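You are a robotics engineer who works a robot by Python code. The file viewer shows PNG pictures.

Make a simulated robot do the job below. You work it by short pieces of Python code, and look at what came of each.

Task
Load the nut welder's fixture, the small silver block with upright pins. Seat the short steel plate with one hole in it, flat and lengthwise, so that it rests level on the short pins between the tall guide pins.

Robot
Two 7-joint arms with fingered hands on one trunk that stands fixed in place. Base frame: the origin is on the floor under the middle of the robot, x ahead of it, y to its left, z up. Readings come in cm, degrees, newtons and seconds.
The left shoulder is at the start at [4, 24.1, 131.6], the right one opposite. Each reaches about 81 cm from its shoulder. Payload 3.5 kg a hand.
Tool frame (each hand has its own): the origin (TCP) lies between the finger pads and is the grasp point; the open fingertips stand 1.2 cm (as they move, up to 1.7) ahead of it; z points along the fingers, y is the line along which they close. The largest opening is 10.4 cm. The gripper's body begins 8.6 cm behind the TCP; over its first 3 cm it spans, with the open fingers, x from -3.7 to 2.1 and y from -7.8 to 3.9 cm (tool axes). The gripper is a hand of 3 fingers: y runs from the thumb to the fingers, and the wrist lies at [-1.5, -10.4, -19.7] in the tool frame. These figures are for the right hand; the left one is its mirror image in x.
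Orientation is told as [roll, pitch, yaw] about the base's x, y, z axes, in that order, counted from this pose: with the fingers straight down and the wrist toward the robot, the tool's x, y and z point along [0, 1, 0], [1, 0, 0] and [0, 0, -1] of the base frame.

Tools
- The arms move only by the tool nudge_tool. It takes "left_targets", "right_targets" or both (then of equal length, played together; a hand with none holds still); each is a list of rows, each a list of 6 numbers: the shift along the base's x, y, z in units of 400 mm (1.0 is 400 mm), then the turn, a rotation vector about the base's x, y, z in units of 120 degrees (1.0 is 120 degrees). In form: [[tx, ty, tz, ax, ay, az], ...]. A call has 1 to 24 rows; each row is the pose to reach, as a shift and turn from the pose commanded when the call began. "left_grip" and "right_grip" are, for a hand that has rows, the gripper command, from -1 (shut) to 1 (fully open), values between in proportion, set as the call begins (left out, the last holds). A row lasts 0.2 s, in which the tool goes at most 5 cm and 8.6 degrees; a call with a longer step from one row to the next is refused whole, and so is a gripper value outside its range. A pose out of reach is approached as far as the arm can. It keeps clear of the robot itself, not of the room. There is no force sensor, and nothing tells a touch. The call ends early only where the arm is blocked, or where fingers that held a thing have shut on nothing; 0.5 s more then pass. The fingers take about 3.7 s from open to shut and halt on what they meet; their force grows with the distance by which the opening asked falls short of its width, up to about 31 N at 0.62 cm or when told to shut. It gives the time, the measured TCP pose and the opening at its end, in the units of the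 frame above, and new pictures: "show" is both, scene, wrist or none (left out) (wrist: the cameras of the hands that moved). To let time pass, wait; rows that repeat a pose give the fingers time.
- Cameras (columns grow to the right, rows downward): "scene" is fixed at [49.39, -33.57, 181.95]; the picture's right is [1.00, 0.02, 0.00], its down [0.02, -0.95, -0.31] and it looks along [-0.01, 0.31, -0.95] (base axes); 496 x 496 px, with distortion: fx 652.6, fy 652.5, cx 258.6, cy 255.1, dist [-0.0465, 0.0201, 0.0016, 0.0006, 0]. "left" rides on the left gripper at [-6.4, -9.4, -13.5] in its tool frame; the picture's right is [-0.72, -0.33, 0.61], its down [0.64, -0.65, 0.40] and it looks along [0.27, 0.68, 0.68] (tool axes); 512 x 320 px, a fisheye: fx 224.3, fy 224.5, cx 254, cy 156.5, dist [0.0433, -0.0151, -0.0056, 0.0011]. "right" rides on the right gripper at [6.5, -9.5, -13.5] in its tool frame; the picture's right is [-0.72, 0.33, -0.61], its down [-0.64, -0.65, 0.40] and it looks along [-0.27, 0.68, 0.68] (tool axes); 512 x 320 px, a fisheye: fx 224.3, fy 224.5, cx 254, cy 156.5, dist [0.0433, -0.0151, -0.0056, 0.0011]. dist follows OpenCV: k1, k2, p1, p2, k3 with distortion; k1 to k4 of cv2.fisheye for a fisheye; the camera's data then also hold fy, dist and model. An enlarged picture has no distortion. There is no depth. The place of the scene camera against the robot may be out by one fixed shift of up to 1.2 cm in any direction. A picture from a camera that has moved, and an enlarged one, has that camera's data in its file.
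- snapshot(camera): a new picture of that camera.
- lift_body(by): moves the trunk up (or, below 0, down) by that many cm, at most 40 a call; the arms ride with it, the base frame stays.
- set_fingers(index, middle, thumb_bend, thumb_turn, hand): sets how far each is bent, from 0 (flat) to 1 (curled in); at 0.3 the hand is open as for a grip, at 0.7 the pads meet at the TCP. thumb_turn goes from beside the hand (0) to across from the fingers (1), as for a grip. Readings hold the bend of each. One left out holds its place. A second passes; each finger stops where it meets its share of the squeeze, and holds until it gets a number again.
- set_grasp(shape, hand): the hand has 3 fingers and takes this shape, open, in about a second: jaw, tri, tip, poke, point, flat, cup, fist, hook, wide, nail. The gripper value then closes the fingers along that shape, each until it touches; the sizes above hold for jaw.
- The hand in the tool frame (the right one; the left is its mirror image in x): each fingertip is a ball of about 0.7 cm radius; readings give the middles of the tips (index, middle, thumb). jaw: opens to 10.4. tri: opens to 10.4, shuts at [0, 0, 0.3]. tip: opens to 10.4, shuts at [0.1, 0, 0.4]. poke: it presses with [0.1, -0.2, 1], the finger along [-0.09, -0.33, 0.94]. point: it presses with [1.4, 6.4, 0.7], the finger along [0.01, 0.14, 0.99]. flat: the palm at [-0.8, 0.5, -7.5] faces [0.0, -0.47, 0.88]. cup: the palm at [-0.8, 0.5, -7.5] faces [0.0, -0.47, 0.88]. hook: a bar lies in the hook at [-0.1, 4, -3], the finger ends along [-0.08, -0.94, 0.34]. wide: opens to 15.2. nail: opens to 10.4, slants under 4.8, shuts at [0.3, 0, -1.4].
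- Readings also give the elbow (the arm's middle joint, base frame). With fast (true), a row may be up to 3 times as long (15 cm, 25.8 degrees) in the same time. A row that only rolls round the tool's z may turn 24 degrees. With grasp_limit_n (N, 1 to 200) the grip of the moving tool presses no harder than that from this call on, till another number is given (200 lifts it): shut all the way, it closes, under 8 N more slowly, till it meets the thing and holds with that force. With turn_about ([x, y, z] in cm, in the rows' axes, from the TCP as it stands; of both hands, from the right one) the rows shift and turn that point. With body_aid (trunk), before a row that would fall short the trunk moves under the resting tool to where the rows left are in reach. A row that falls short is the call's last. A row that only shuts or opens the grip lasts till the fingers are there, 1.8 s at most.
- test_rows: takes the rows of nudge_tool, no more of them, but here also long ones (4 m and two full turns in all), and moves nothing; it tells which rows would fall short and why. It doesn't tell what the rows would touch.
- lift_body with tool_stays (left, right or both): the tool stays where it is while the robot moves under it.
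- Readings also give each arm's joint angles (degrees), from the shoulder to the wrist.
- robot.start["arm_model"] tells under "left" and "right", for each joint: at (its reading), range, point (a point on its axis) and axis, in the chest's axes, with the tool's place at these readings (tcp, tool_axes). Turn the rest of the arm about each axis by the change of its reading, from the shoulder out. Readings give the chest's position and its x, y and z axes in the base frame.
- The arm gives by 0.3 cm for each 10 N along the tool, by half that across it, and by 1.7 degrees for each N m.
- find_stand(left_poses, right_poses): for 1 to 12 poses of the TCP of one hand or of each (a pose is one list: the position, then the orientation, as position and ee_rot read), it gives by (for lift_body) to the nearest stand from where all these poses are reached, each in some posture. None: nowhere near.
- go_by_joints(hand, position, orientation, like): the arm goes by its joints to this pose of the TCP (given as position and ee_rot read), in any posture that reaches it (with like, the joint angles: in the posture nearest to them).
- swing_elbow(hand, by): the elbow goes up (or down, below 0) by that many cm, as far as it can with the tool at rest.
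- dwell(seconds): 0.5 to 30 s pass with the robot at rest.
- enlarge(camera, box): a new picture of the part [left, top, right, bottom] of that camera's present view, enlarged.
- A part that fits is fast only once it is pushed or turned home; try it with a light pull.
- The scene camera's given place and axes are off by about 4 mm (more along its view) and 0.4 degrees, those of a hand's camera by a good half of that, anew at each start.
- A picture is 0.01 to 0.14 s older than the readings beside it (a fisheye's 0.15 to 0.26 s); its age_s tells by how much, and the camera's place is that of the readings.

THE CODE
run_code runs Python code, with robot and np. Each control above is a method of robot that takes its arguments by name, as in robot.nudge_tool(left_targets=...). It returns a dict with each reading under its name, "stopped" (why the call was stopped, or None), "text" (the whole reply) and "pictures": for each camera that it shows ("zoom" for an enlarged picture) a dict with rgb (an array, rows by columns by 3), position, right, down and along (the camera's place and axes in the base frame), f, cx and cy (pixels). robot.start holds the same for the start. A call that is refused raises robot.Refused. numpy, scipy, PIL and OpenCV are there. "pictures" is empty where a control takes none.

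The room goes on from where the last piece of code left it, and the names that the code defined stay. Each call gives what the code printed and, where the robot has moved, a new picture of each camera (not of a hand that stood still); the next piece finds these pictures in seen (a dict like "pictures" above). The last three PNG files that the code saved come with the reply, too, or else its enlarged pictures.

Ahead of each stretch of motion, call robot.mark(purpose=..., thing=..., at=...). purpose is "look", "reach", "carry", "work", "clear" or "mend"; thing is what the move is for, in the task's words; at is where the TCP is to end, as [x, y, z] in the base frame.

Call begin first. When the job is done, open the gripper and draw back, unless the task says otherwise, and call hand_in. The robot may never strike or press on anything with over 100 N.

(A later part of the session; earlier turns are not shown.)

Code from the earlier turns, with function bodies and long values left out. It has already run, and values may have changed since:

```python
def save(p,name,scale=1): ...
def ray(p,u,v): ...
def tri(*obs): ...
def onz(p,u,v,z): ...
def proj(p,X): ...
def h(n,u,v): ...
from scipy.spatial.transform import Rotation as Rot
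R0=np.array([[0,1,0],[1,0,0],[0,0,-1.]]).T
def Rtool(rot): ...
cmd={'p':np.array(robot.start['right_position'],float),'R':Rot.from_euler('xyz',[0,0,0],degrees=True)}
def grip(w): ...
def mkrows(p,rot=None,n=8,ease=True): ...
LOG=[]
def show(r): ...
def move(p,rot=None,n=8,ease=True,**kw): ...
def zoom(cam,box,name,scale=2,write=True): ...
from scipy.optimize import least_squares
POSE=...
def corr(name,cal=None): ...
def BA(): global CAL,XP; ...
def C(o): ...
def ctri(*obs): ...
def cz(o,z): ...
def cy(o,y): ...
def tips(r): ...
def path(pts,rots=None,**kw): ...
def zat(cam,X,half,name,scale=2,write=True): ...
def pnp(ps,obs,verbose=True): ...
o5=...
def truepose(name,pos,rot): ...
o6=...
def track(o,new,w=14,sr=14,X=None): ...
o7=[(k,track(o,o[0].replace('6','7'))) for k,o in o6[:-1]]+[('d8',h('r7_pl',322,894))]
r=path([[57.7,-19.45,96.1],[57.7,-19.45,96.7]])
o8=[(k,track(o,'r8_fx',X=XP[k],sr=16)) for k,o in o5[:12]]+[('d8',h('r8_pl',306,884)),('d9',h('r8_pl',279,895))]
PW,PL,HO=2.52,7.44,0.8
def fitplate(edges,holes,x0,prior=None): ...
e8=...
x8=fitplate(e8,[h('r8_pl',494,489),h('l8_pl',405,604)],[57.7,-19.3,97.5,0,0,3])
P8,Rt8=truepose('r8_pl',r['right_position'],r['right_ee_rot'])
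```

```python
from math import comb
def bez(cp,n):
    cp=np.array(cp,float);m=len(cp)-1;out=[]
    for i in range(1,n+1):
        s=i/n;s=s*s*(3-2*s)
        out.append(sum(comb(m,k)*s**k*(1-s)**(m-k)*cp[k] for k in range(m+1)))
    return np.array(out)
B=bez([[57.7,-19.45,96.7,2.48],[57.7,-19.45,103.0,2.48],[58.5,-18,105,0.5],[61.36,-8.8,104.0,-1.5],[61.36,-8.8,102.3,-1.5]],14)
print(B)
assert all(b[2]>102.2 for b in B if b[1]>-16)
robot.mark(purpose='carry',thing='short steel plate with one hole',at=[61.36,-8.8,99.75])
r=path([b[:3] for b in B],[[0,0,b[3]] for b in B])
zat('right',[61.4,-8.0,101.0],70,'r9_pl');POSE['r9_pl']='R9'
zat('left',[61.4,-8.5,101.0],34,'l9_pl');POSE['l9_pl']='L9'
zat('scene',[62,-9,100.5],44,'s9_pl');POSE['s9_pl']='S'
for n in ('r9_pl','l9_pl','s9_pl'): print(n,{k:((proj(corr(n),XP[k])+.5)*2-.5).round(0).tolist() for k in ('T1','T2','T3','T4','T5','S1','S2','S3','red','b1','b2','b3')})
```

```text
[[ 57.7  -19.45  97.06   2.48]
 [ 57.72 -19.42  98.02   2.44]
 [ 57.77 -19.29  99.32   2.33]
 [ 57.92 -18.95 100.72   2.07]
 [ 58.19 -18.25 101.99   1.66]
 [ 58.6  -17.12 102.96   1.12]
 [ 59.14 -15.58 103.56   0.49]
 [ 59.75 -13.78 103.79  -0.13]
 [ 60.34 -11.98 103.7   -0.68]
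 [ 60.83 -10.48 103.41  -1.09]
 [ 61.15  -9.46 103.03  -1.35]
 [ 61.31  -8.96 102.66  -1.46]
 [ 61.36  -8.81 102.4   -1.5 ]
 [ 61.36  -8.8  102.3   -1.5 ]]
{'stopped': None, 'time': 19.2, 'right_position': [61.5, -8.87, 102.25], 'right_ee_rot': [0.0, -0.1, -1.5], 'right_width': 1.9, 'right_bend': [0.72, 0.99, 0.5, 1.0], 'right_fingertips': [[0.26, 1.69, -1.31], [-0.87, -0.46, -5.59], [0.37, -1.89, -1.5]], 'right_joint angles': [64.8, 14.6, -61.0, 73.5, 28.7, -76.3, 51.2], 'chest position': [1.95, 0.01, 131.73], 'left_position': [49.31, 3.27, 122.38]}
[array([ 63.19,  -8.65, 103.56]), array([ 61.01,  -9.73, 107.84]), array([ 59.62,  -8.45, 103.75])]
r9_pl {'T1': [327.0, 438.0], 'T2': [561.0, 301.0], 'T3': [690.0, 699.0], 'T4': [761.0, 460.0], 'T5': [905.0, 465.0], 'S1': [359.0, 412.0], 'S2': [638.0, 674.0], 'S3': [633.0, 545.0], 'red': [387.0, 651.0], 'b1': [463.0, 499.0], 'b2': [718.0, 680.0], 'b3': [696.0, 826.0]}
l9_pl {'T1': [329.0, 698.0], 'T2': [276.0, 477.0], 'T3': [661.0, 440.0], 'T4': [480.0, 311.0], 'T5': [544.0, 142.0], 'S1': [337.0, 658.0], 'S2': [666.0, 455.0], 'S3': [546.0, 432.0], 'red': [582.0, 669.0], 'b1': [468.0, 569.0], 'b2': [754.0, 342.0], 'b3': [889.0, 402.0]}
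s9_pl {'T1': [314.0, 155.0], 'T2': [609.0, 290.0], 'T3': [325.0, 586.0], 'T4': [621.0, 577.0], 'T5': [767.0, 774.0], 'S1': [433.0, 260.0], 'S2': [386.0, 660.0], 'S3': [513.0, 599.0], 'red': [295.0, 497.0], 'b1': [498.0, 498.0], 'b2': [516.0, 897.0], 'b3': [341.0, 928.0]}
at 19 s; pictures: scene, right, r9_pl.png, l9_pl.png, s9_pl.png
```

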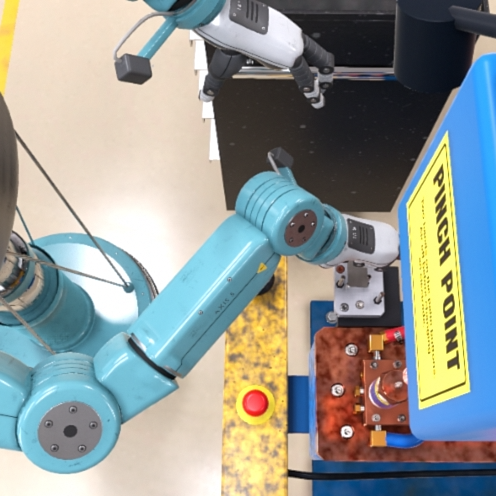

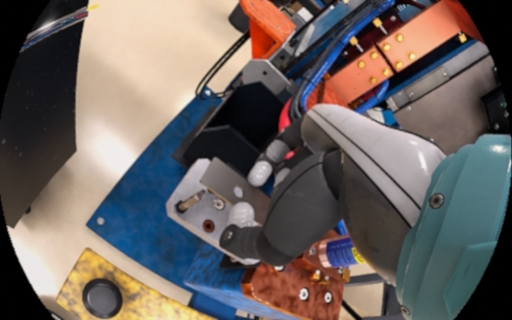

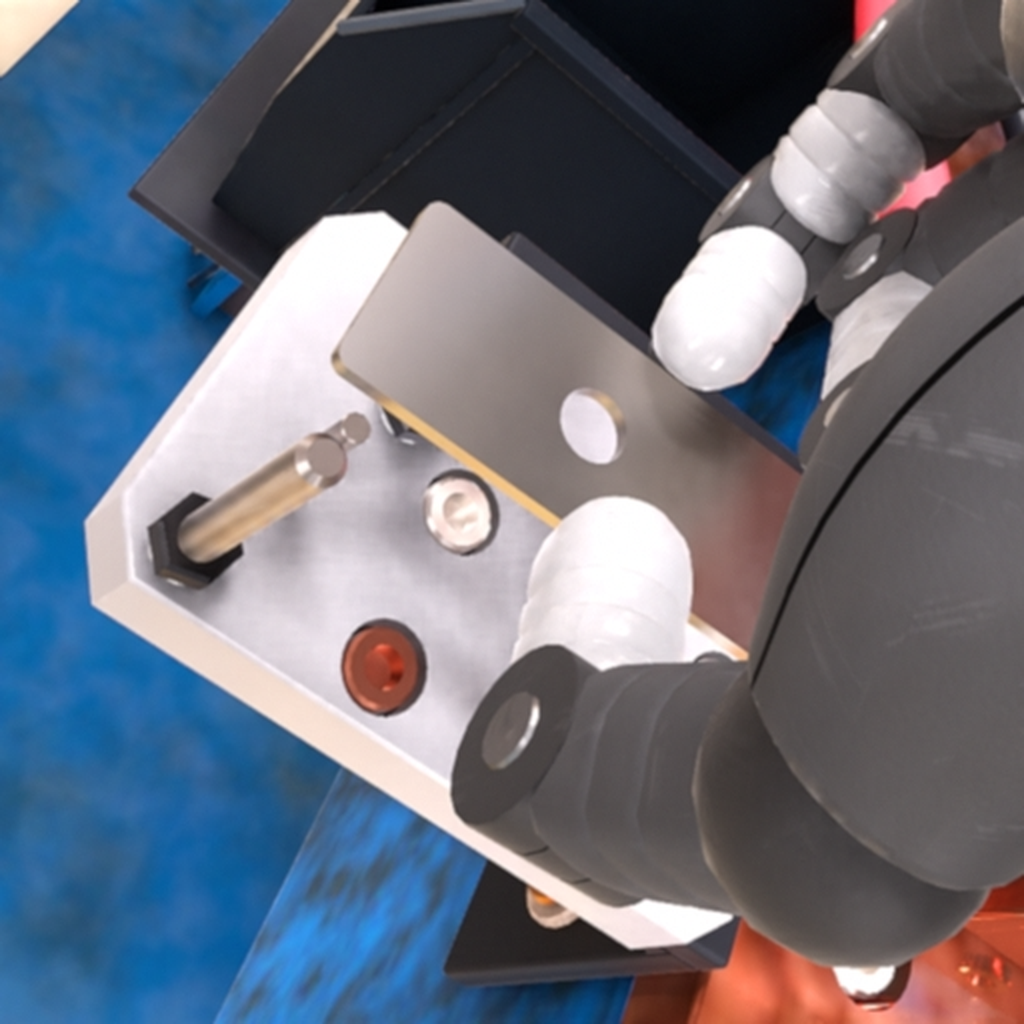

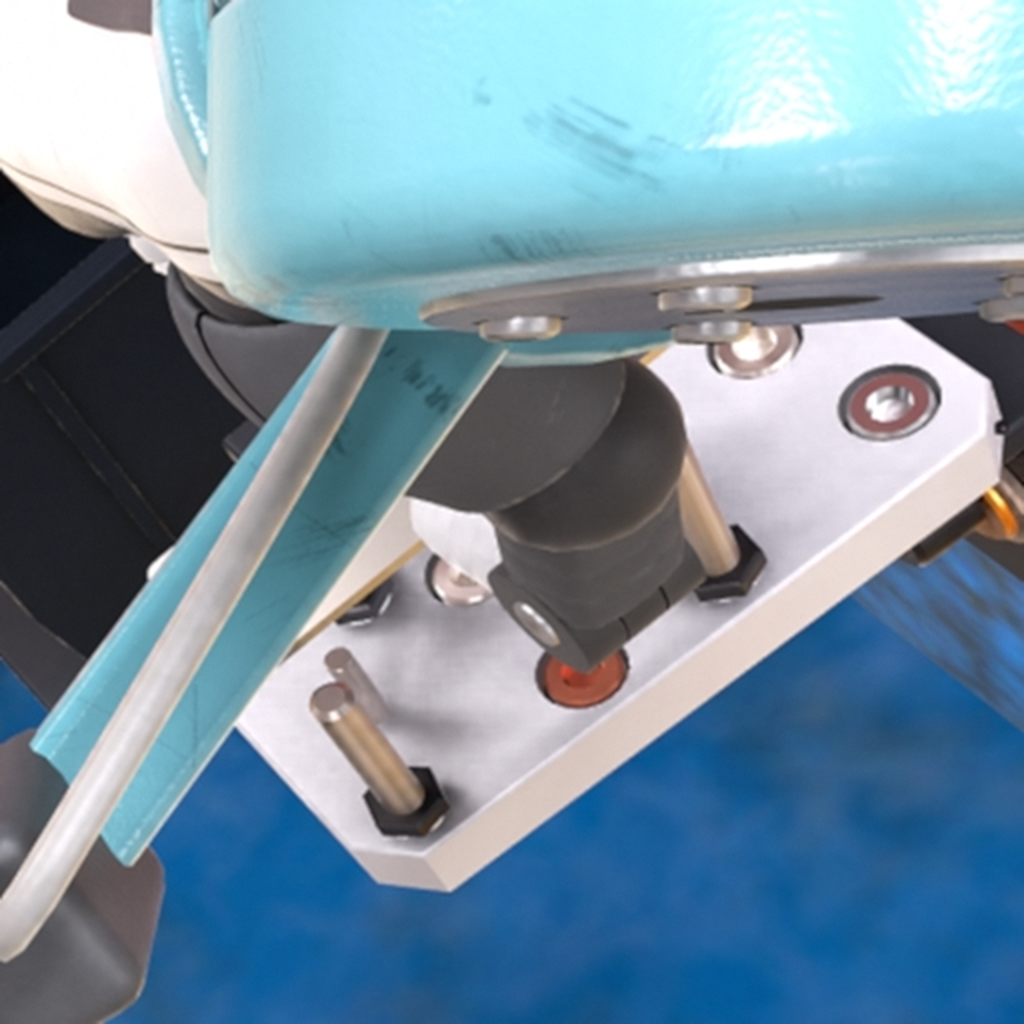

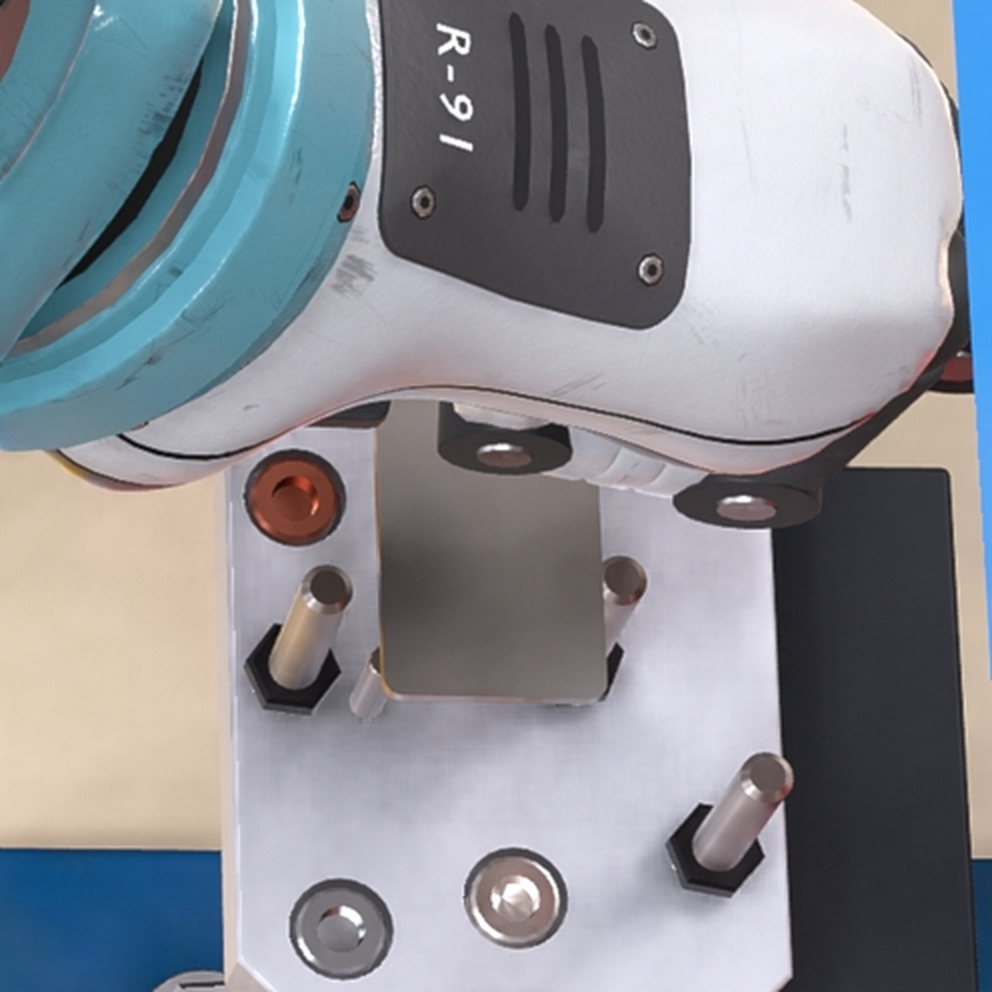

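```python
# extra fixture landmarks: block corners
XP['k1']=ctri(h('s_fix',660,115),h('r_fx2',389,193),h('r1_fx',480,405),h('r5_fx',425,345))[0]
XP['k2']=ctri(h('s_fix',718,164),h('r_fx2',458,204),h('l_fx2',50,590),h('r5_fx',486,369))[0]
XP['k3']=ctri(h('l_fx2',358,921),h('r_fx2',107,432),h('r1_fx',192,592),h('r5_fx',124,542))[0]
print(XP['k1'],XP['k2'],XP['k3'])
o9=[('T1',h('r9_pl',324,458)),('S1',h('r9_pl',356,428)),('red',h('r9_pl',384,667)),('b1',h('r9_pl',461,512)),('k1',h('r9_pl',323,216)),('k2',h('r9_pl',385,211)),('k3',h('r9_pl',91,603))]
pnp('R9',o9)
e9=[('far',h('r9_pl',455,208)),('far',h('r9_pl',650,355)),('far',h('r9_pl',799,470)),('near',h('r9_pl',350,370)),('near',h('r9_pl',560,519)),('near',h('r9_pl',692,614)),('near',h('r9_pl',748,653)),
('left',h('r9_pl',340,343)),('left',h('r9_pl',420,214)),
('near',h('l9_pl',300,641)),('near',h('l9_pl',420,540)),
('far',h('s9_pl',599,490)),('far',h('s9_pl',608,680)),('right',h('s9_pl',402,694)),('right',h('s9_pl',590,698)),('near',h('s9_pl',377,435)),('near',h('s9_pl',385,675))]
x9=fitplate(e9,[h('r9_pl',593,426)],[61.4,-8.7,102.9,0,0,0])
P9,Rt9=truepose('r9_pl',r['right_position'],r['right_ee_rot']);print(P9,Rot.from_matrix(Rt9@R0.T).as_euler('xyz',degrees=True),x9[:3]-P9,x9[:3]-cmd['p'],[P9+Rt9@np.array(t) for t in r['right_fingertips']])
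```

```text
[64.86 -4.63 98.38] [65.57 -5.24 98.36] [59.07 -5.13 97.02]
R9 [-0.05 -0.24  0.18 -0.28  0.19  0.04] res [0.26 0.69 0.2  0.42 2.36 1.49 0.5 ]
plate [ 61.49  -8.53 103.09  -1.9    0.61  -0.06] sd [0.02 0.02 0.03 0.77 0.63 0.43] res [ 0.1   0.71  0.12  0.72  0.51 -0.17  0.08  0.33 -0.02 -1.23 -0.1  -0.67 -0.37 -0.28  0.16  0.51  0.51  0.82 -0.69]
[ 61.72  -8.82 102.2 ] [-0.19 -0.03 -1.78] [-0.23  0.29  0.89] [0.13 0.27 0.79] [array([ 63.42,  -8.61, 103.51]), array([ 61.23,  -9.66, 107.79]), array([ 59.84,  -8.39, 103.7 ])]
at 19 s; pictures: none, as the robot has not moved
```

```python
r=path([[61.3,-8.86,102.15],[61.27,-8.9,101.85],[61.27,-8.9,101.58]])
zat('right',[61.4,-8.0,101.0],70,'r10_pl');POSE['r10_pl']='R10'
zat('left',[61.4,-8.5,101.0],34,'l10_pl');POSE['l10_pl']='L10'
zat('scene',[62,-9,100.5],44,'s10_pl');POSE['s10_pl']='S'
```

```text
{'stopped': None, 'time': 20.1, 'right_position': [61.3, -9.0, 101.69], 'right_ee_rot': [0.0, -0.1, -1.5], 'right_width': 1.9, 'right_bend': [0.72, 0.99, 0.5, 1.0], 'right_fingertips': [[0.26, 1.69, -1.31], [-0.87, -0.46, -5.59], [0.37, -1.89, -1.5]], 'right_joint angles': [64.0, 15.0, -61.1, 73.6, 28.4, -75.6, 51.3], 'chest position': [1.95, 0.01, 131.73], 'left_position': [49.31, 3.28, 122.38]}
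[array([ 62.99,  -8.78, 103.  ]), array([ 60.81,  -9.86, 107.28]), array([ 59.42,  -8.58, 103.19])]
at 20 s; pictures: scene, right, r10_pl.png, l10_pl.png, s10_pl.png
```

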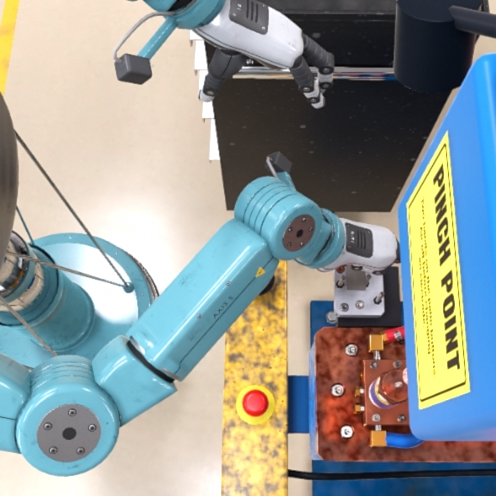

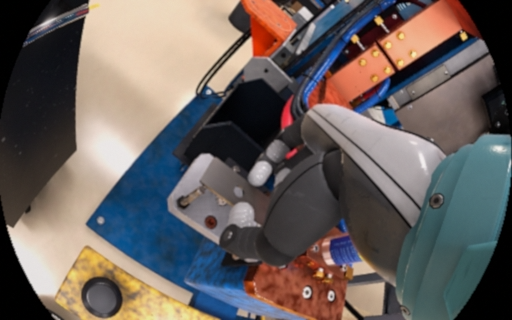

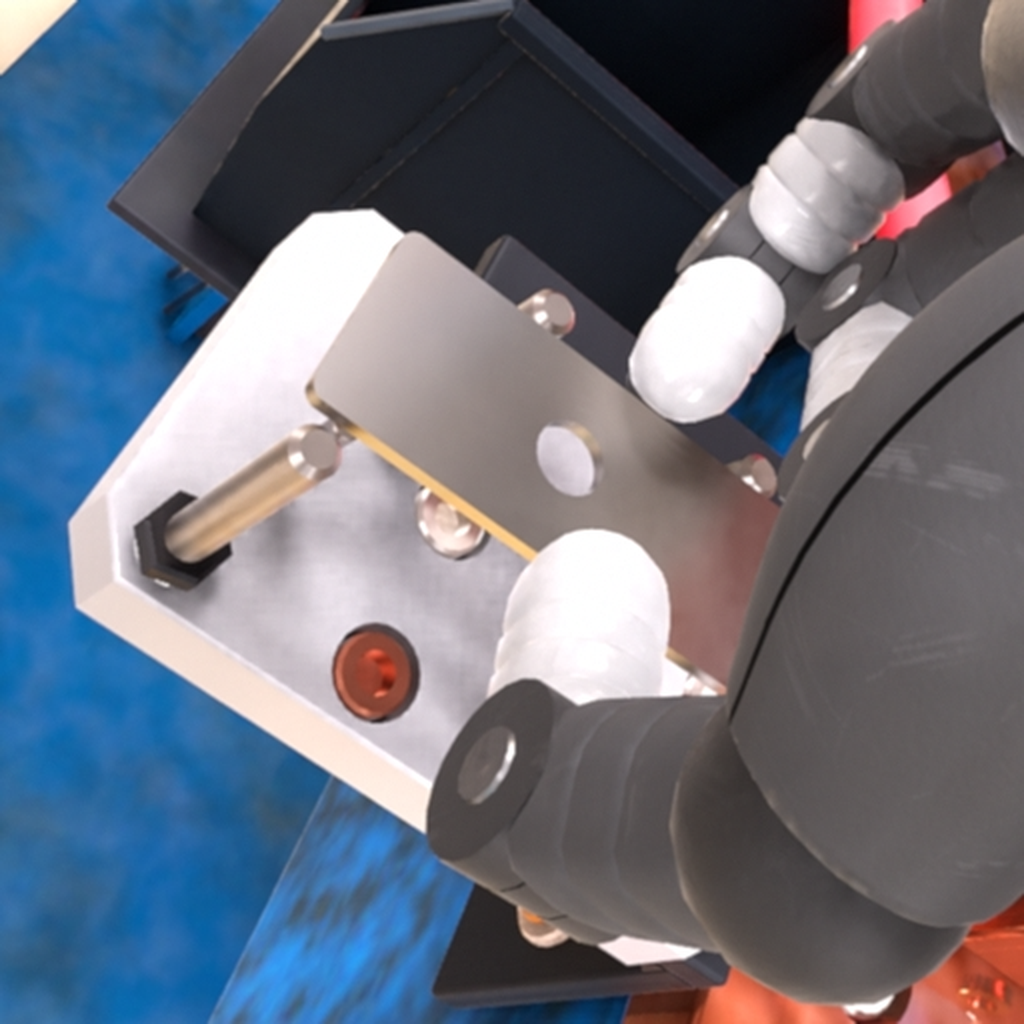

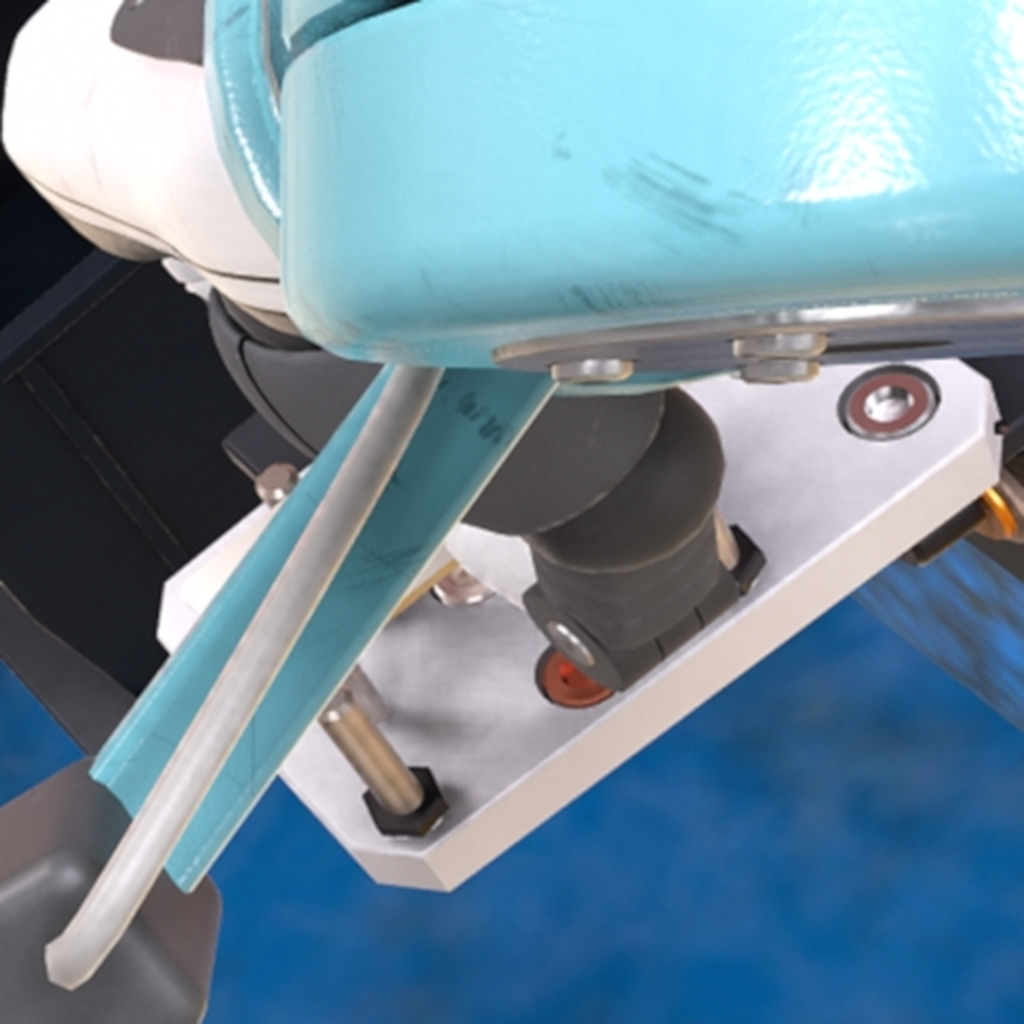

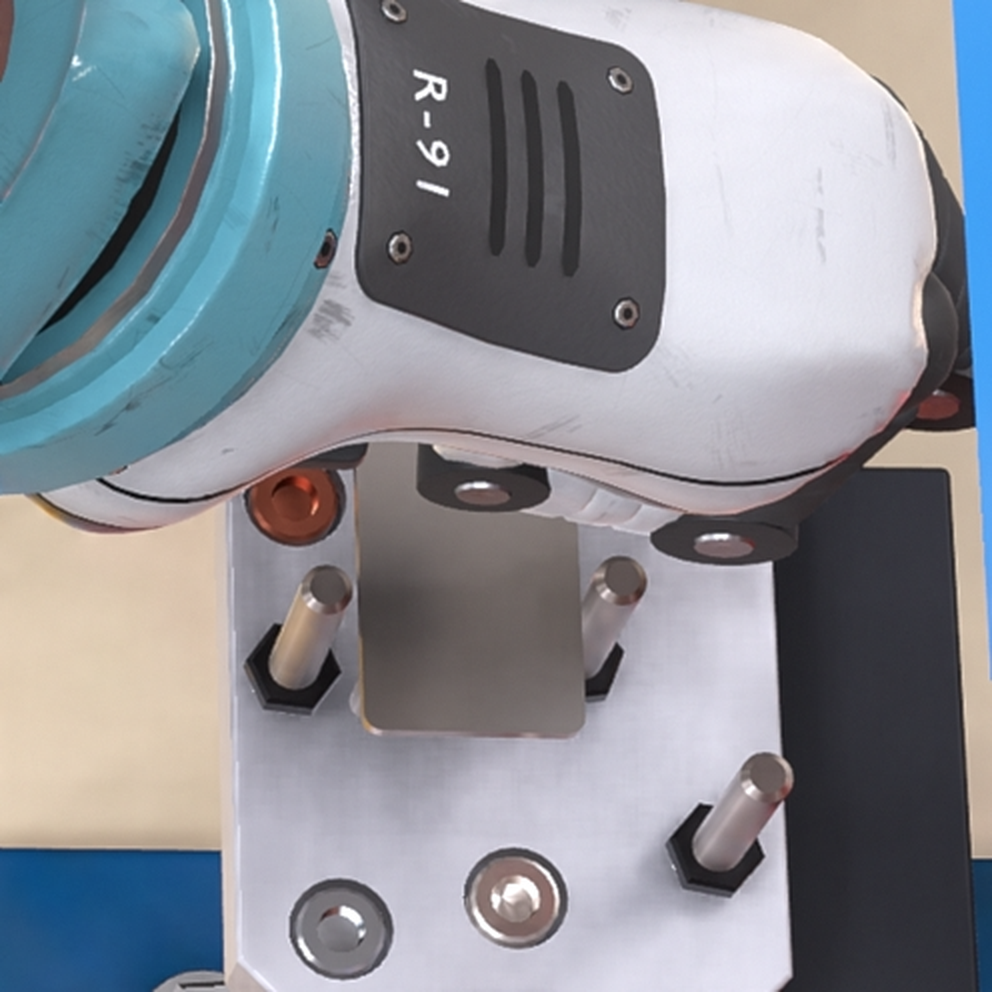

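```python
o10=[('T1',h('r10_pl',318,449)),('T2',h('r10_pl',556,312)),('red',h('r10_pl',375,672)),('k1',h('r10_pl',311,213)),('k2',h('r10_pl',373,208)),('k3',h('r10_pl',75,607))]
pnp('R10',o10)
e10=[('far',h('r10_pl',428,239)),('far',h('r10_pl',630,390)),('far',h('r10_pl',778,505)),('near',h('r10_pl',322,402)),('near',h('r10_pl',537,553)),('near',h('r10_pl',670,648)),('near',h('r10_pl',726,688)),
('left',h('r10_pl',313,374)),('left',h('r10_pl',394,246)),
('near',h('l10_pl',398,609)),('near',h('l10_pl',452,561)),
('far',h('s10_pl',577,530)),('far',h('s10_pl',585,718)),('right',h('s10_pl',380,730)),('right',h('s10_pl',568,734)),('near',h('s10_pl',356,475)),('near',h('s10_pl',364,712))]
x10=fitplate(e10,[h('r10_pl',570,458)],[61.4,-8.7,102.3,-1,0.6,0],prior=np.array([3,3,3,1,1,5]))
P10,Rt10=truepose('r10_pl',r['right_position'],r['right_ee_rot']);print(P10,Rot.from_matrix(Rt10@R0.T).as_euler('xyz',degrees=True),x10[:3]-P10,x10[:3]-cmd['p'],[P10+Rt10@np.array(t) for t in r['right_fingertips']])
```

```text
R10 [-0.03 -0.21 -0.03 -0.24  0.41  0.08] res [0.48 1.24 0.27 2.15 1.27 0.49]
plate [ 61.35  -8.74 102.43  -1.91   0.55  -0.27] sd [0.02 0.01 0.03 0.6  0.53 0.36] res [-0.26  1.28  0.68  0.1   0.96  0.84  0.79 -1.17 -1.   -1.83 -0.09 -1.25 -0.94  1.26  1.41 -0.39  0.23  0.21  0.14]
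[ 61.39  -8.97 101.83] [-0.29 -0.21 -1.87] [-0.04  0.23  0.6 ] [0.08 0.16 0.85] [array([ 63.08,  -8.76, 103.14]), array([ 60.88,  -9.8 , 107.42]), array([ 59.51,  -8.53, 103.32])]
at 20 s; pictures: none, as the robot has not moved
```

```python
r=path([[61.32,-8.88,101.45],[61.33,-8.87,101.1],[61.33,-8.87,100.65],[61.33,-8.87,100.2],[61.33,-8.87,99.85],[61.33,-8.87,99.66],[61.33,-8.87,99.6]])
zat('right',[61.4,-8.0,100.5],72,'r11_pl');POSE['r11_pl']='R11'
zat('left',[61.4,-8.5,101.0],34,'l11_pl');POSE['l11_pl']='L11'
zat('scene',[62,-9,100.5],44,'s11_pl');POSE['s11_pl']='S'
```

```text
{'stopped': None, 'time': 21.8, 'right_position': [61.4, -8.93, 99.67], 'right_ee_rot': [0.0, -0.2, -1.6], 'right_width': 1.9, 'right_bend': [0.72, 0.99, 0.5, 1.0], 'right_fingertips': [[0.26, 1.69, -1.31], [-0.9, -0.36, -5.66], [0.37, -1.89, -1.5]], 'right_joint angles': [62.5, 14.3, -61.6, 71.6, 27.0, -72.9, 51.5], 'chest position': [1.92, 0.03, 131.73], 'left_position': [49.28, 3.3, 122.39]}
[array([ 63.09,  -8.72, 100.99]), array([ 61.  ,  -9.82, 105.33]), array([ 59.52,  -8.51, 101.16])]
at 22 s; pictures: scene, right, r11_pl.png, l11_pl.png, s11_pl.png
```

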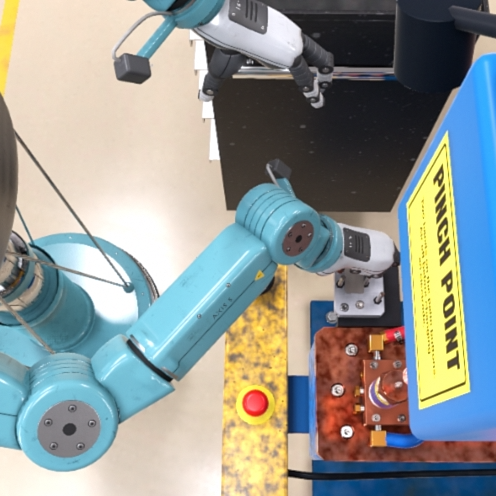

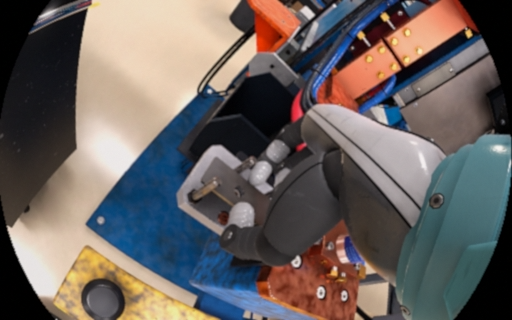

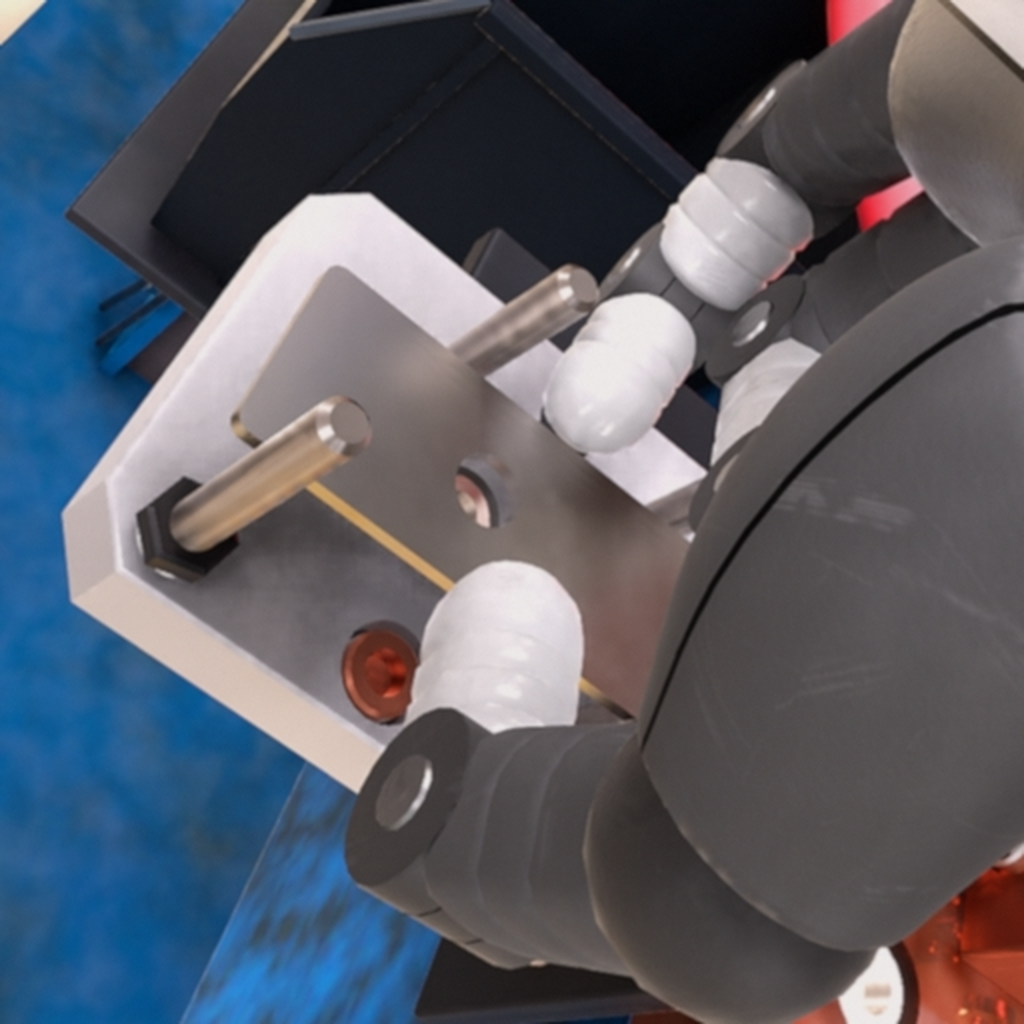

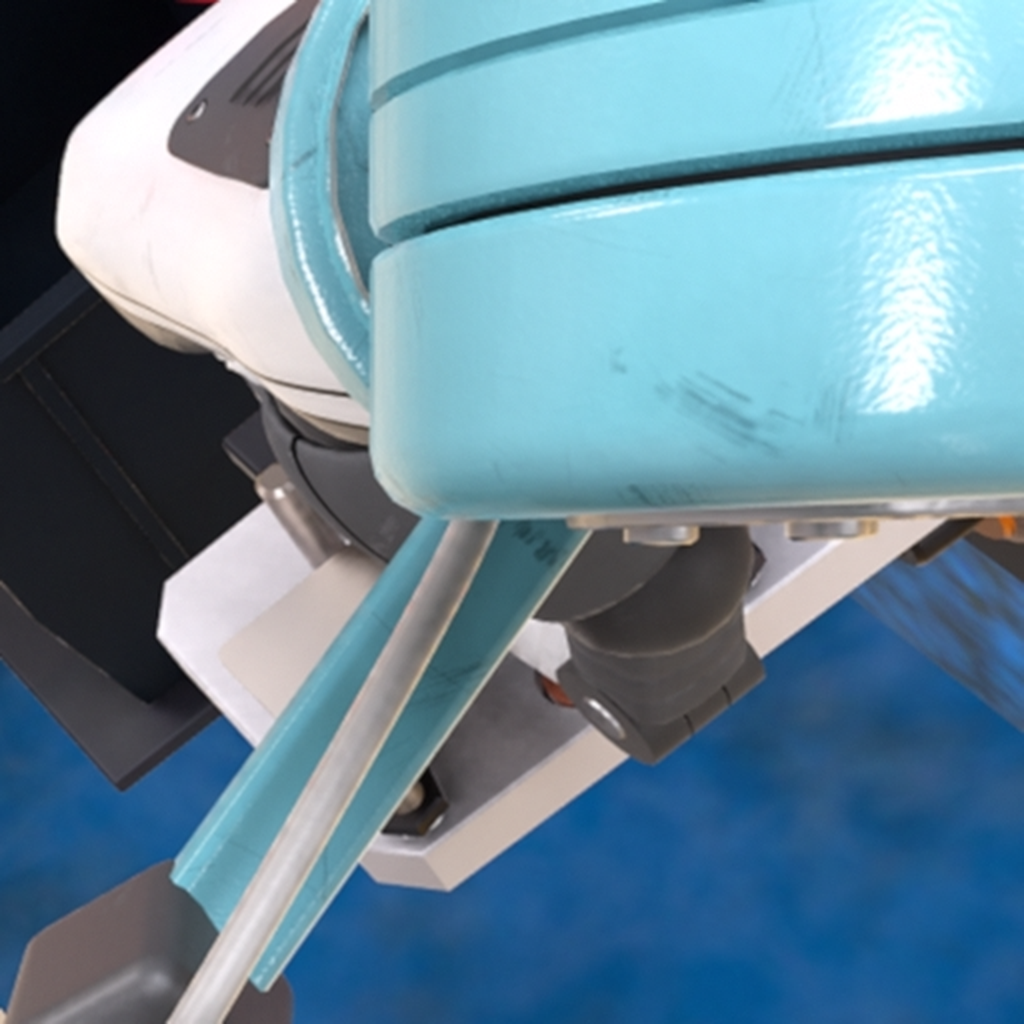

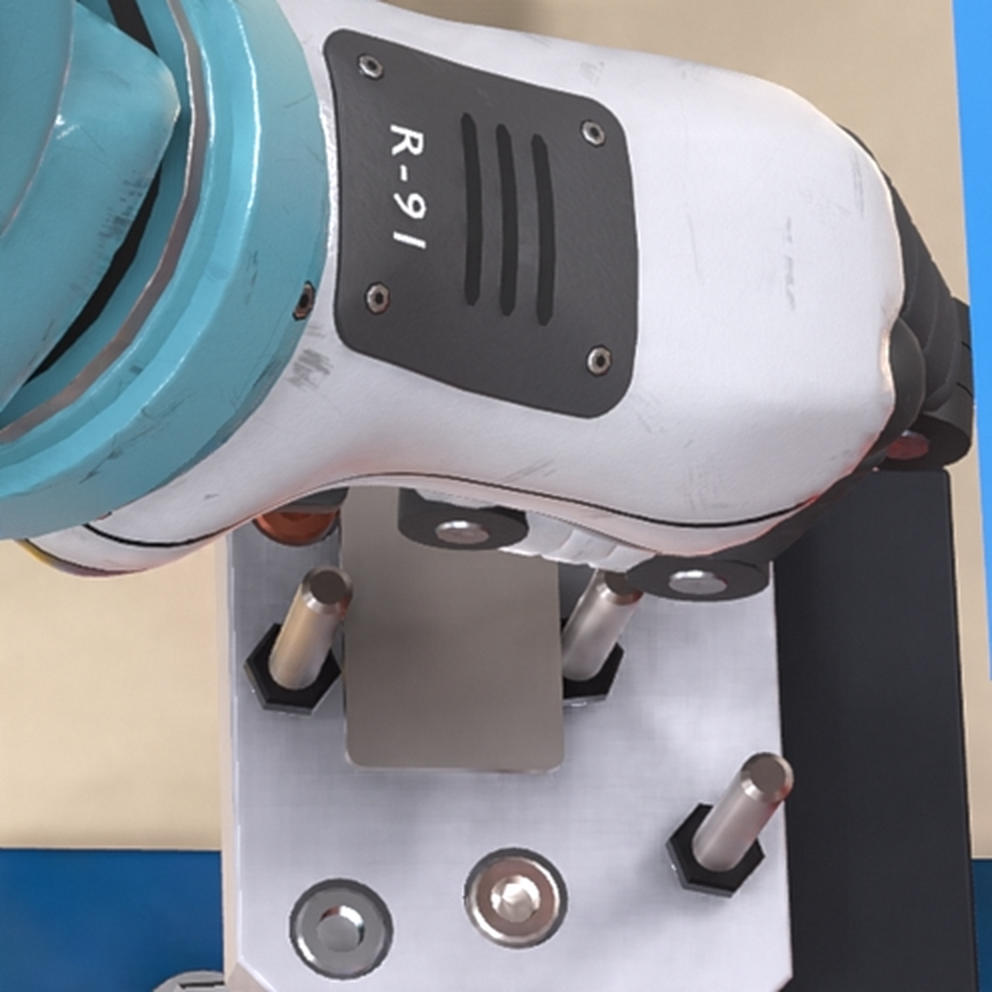

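```python
o11=[('T1',h('r11_pl',349,424)),('T2',h('r11_pl',581,286)),('k1',h('r11_pl',309,195)),('k2',h('r11_pl',371,192)),('k3',h('r11_pl',70,601))]
pnp('R11',o11)
e11=[('far',h('r11_pl',349,270)),('far',h('r11_pl',540,421)),('far',h('r11_pl',688,540)),('near',h('r11_pl',248,432)),('near',h('r11_pl',318,482)),('near',h('r11_pl',455,583)),('near',h('r11_pl',583,677)),
('left',h('r11_pl',240,404)),('left',h('r11_pl',324,275)),
('far',h('l11_pl',230,638)),('far',h('l11_pl',312,571)),('left',h('l11_pl',226,666)),('left',h('l11_pl',275,715)),
('far',h('s11_pl',558,565)),('far',h('s11_pl',565,755)),('right',h('s11_pl',364,766)),('right',h('s11_pl',548,769)),('near',h('s11_pl',341,525)),('near',h('s11_pl',347,748))]
x11=fitplate(e11,[h('r11_pl',485,490)],[61.4,-8.7,100.4,-1,0.6,0],prior=np.array([3,3,3,2,2,5]))
P11,Rt11=truepose('r11_pl',r['right_position'],r['right_ee_rot']);print(P11,x11[:3]-P11)
Rm=Rot.from_euler('xyz',x11[3:],degrees=True).as_matrix()
for k in ('S1','S2','S3','T1','T2','T3','T4'): print(k,Rm.T@(XP[k]-x11[:3]))
```

```text
R11 [-0.14 -0.17  0.15 -0.3   0.3   0.12] res [0.63 0.58 1.79 1.65 0.14]
plate [ 61.42  -8.62 100.35  -0.51   0.49  -0.1 ] sd [0.02 0.01 0.03 0.64 0.58 0.36] res [ 0.09  0.28 -0.35 -0.2   0.35  0.18  0.16 -0.2   1.07 -0.16  0.32 -0.57 -0.    0.13  0.14 -0.22 -0.25  0.09  0.08  0.7  -1.01]
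[61.52 -8.88 99.57] [-0.1   0.25  0.78]
S1 [-0.07  2.54 -0.12]
S2 [-0.75 -2.39 -0.17]
S3 [ 0.74 -1.63 -0.15]
T1 [-1.71  3.12  1.82]
T2 [1.65 1.52 1.85]
T3 [-1.7  -2.08  1.78]
T4 [ 1.67 -1.93  1.82]
at 22 s; pictures: none, as the robot has not moved
```

```python
robot.mark(purpose='clear',thing='short steel plate with one hole',at=[49.0,-16.0,112.0])
r=path([[61.33,-8.87,99.6]],right_grip=grip(3.4))
zat('right',[61.4,-8.0,100.5],72,'r12_pl');POSE['r12_pl']='R12'
```

```text
{'stopped': None, 'time': 23.4, 'right_position': [61.4, -8.62, 99.71], 'right_ee_rot': [0.0, -0.3, -1.3], 'right_width': 3.41, 'right_bend': [0.68, 0.92, 0.49, 1.0], 'right_fingertips': [[0.2, 2.43, -1.39], [-0.93, -0.35, -4.54], [0.24, -2.56, -1.51]], 'right_joint angles': [62.5, 14.1, -61.7, 71.6, 26.8, -72.9, 51.6], 'chest position': [1.94, 0.09, 131.75], 'left_position': [49.26, 3.33, 122.4]}
[array([ 63.83,  -8.48, 101.11]), array([ 61.01,  -9.54, 104.25]), array([ 58.84,  -8.32, 101.21])]
at 23 s; pictures: scene, right, r12_pl.png
```

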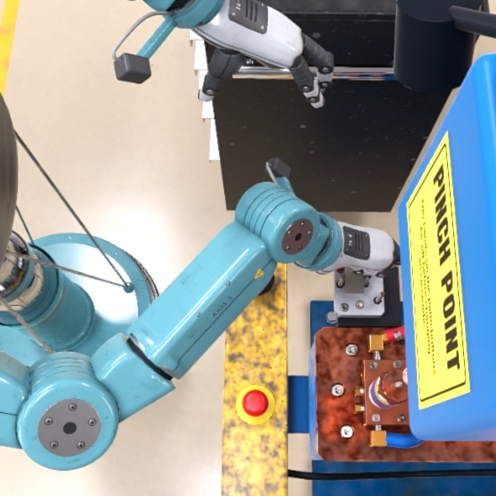

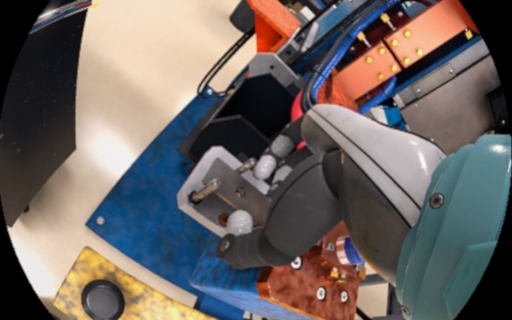

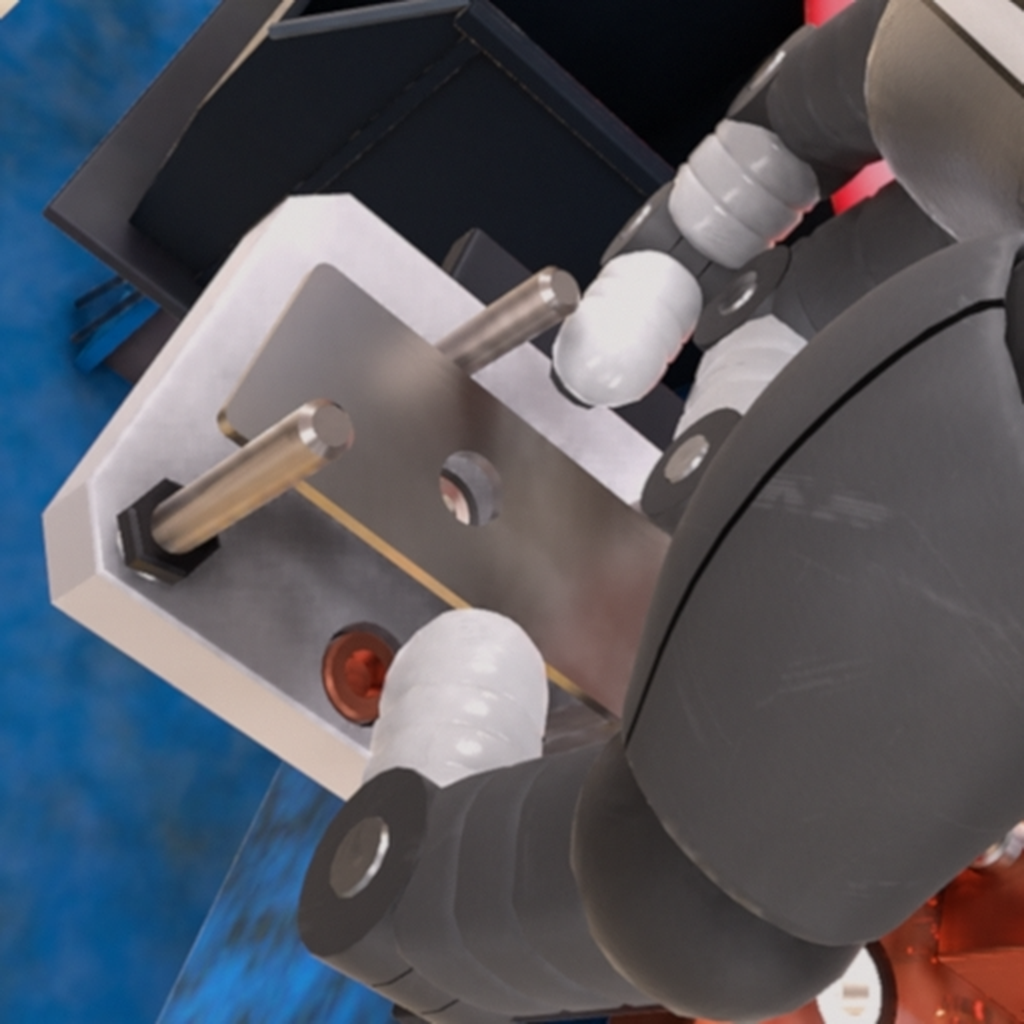

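```python
B=bez([[61.33,-8.8,99.6],[61.33,-8.6,108],[61.33,-8.8,110],[55,-13,111.5],[49,-17,112]],13)
print(B)
robot.mark(purpose='clear',thing='short steel plate with one hole',at=[49.0,-17.0,112.0])
r=path(list(B),right_grip=1)
zat('right',[61.8,-9.0,100.0],44,'r13_pl');POSE['r13_pl']='R13'
zat('left',[61.4,-8.5,101.0],34,'l13_pl');POSE['l13_pl']='L13'
zat('scene',[62,-9,100.5],44,'s13_pl');POSE['s13_pl']='S'
```

```text
[[ 61.33  -8.79 100.16]
 [ 61.32  -8.76 101.59]
 [ 61.27  -8.77 103.5 ]
 [ 61.07  -8.89 105.48]
 [ 60.57  -9.22 107.28]
 [ 59.64  -9.86 108.75]
 [ 58.2  -10.84 109.87]
 [ 56.33 -12.1  110.68]
 [ 54.25 -13.5  111.25]
 [ 52.22 -14.85 111.62]
 [ 50.53 -15.98 111.85]
 [ 49.4  -16.73 111.96]
 [ 49.   -17.   112.  ]]
{'stopped': None, 'time': 26.5, 'right_position': [49.08, -17.26, 112.02], 'right_ee_rot': [-0.1, 0.0, -1.6], 'right_width': 9.47, 'right_bend': [0.32, 0.93, 0.34, 0.97], 'right_fingertips': [[-0.03, 5.49, 0.38], [-0.94, -0.28, -4.7], [0.03, -6.01, 0.13]], 'right_joint angles': [61.9, 38.0, -51.3, 117.7, 40.3, -99.4, 58.4], 'chest position': [1.9, 0.01, 131.81], 'left_position': [49.31, 3.28, 122.37]}
[array([ 54.57, -17.44, 111.64]), array([ 48.77, -18.18, 116.72]), array([ 43.07, -17.06, 111.89])]
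at 30 s; pictures: scene, right, r13_pl.png, l13_pl.png, s13_pl.png
```

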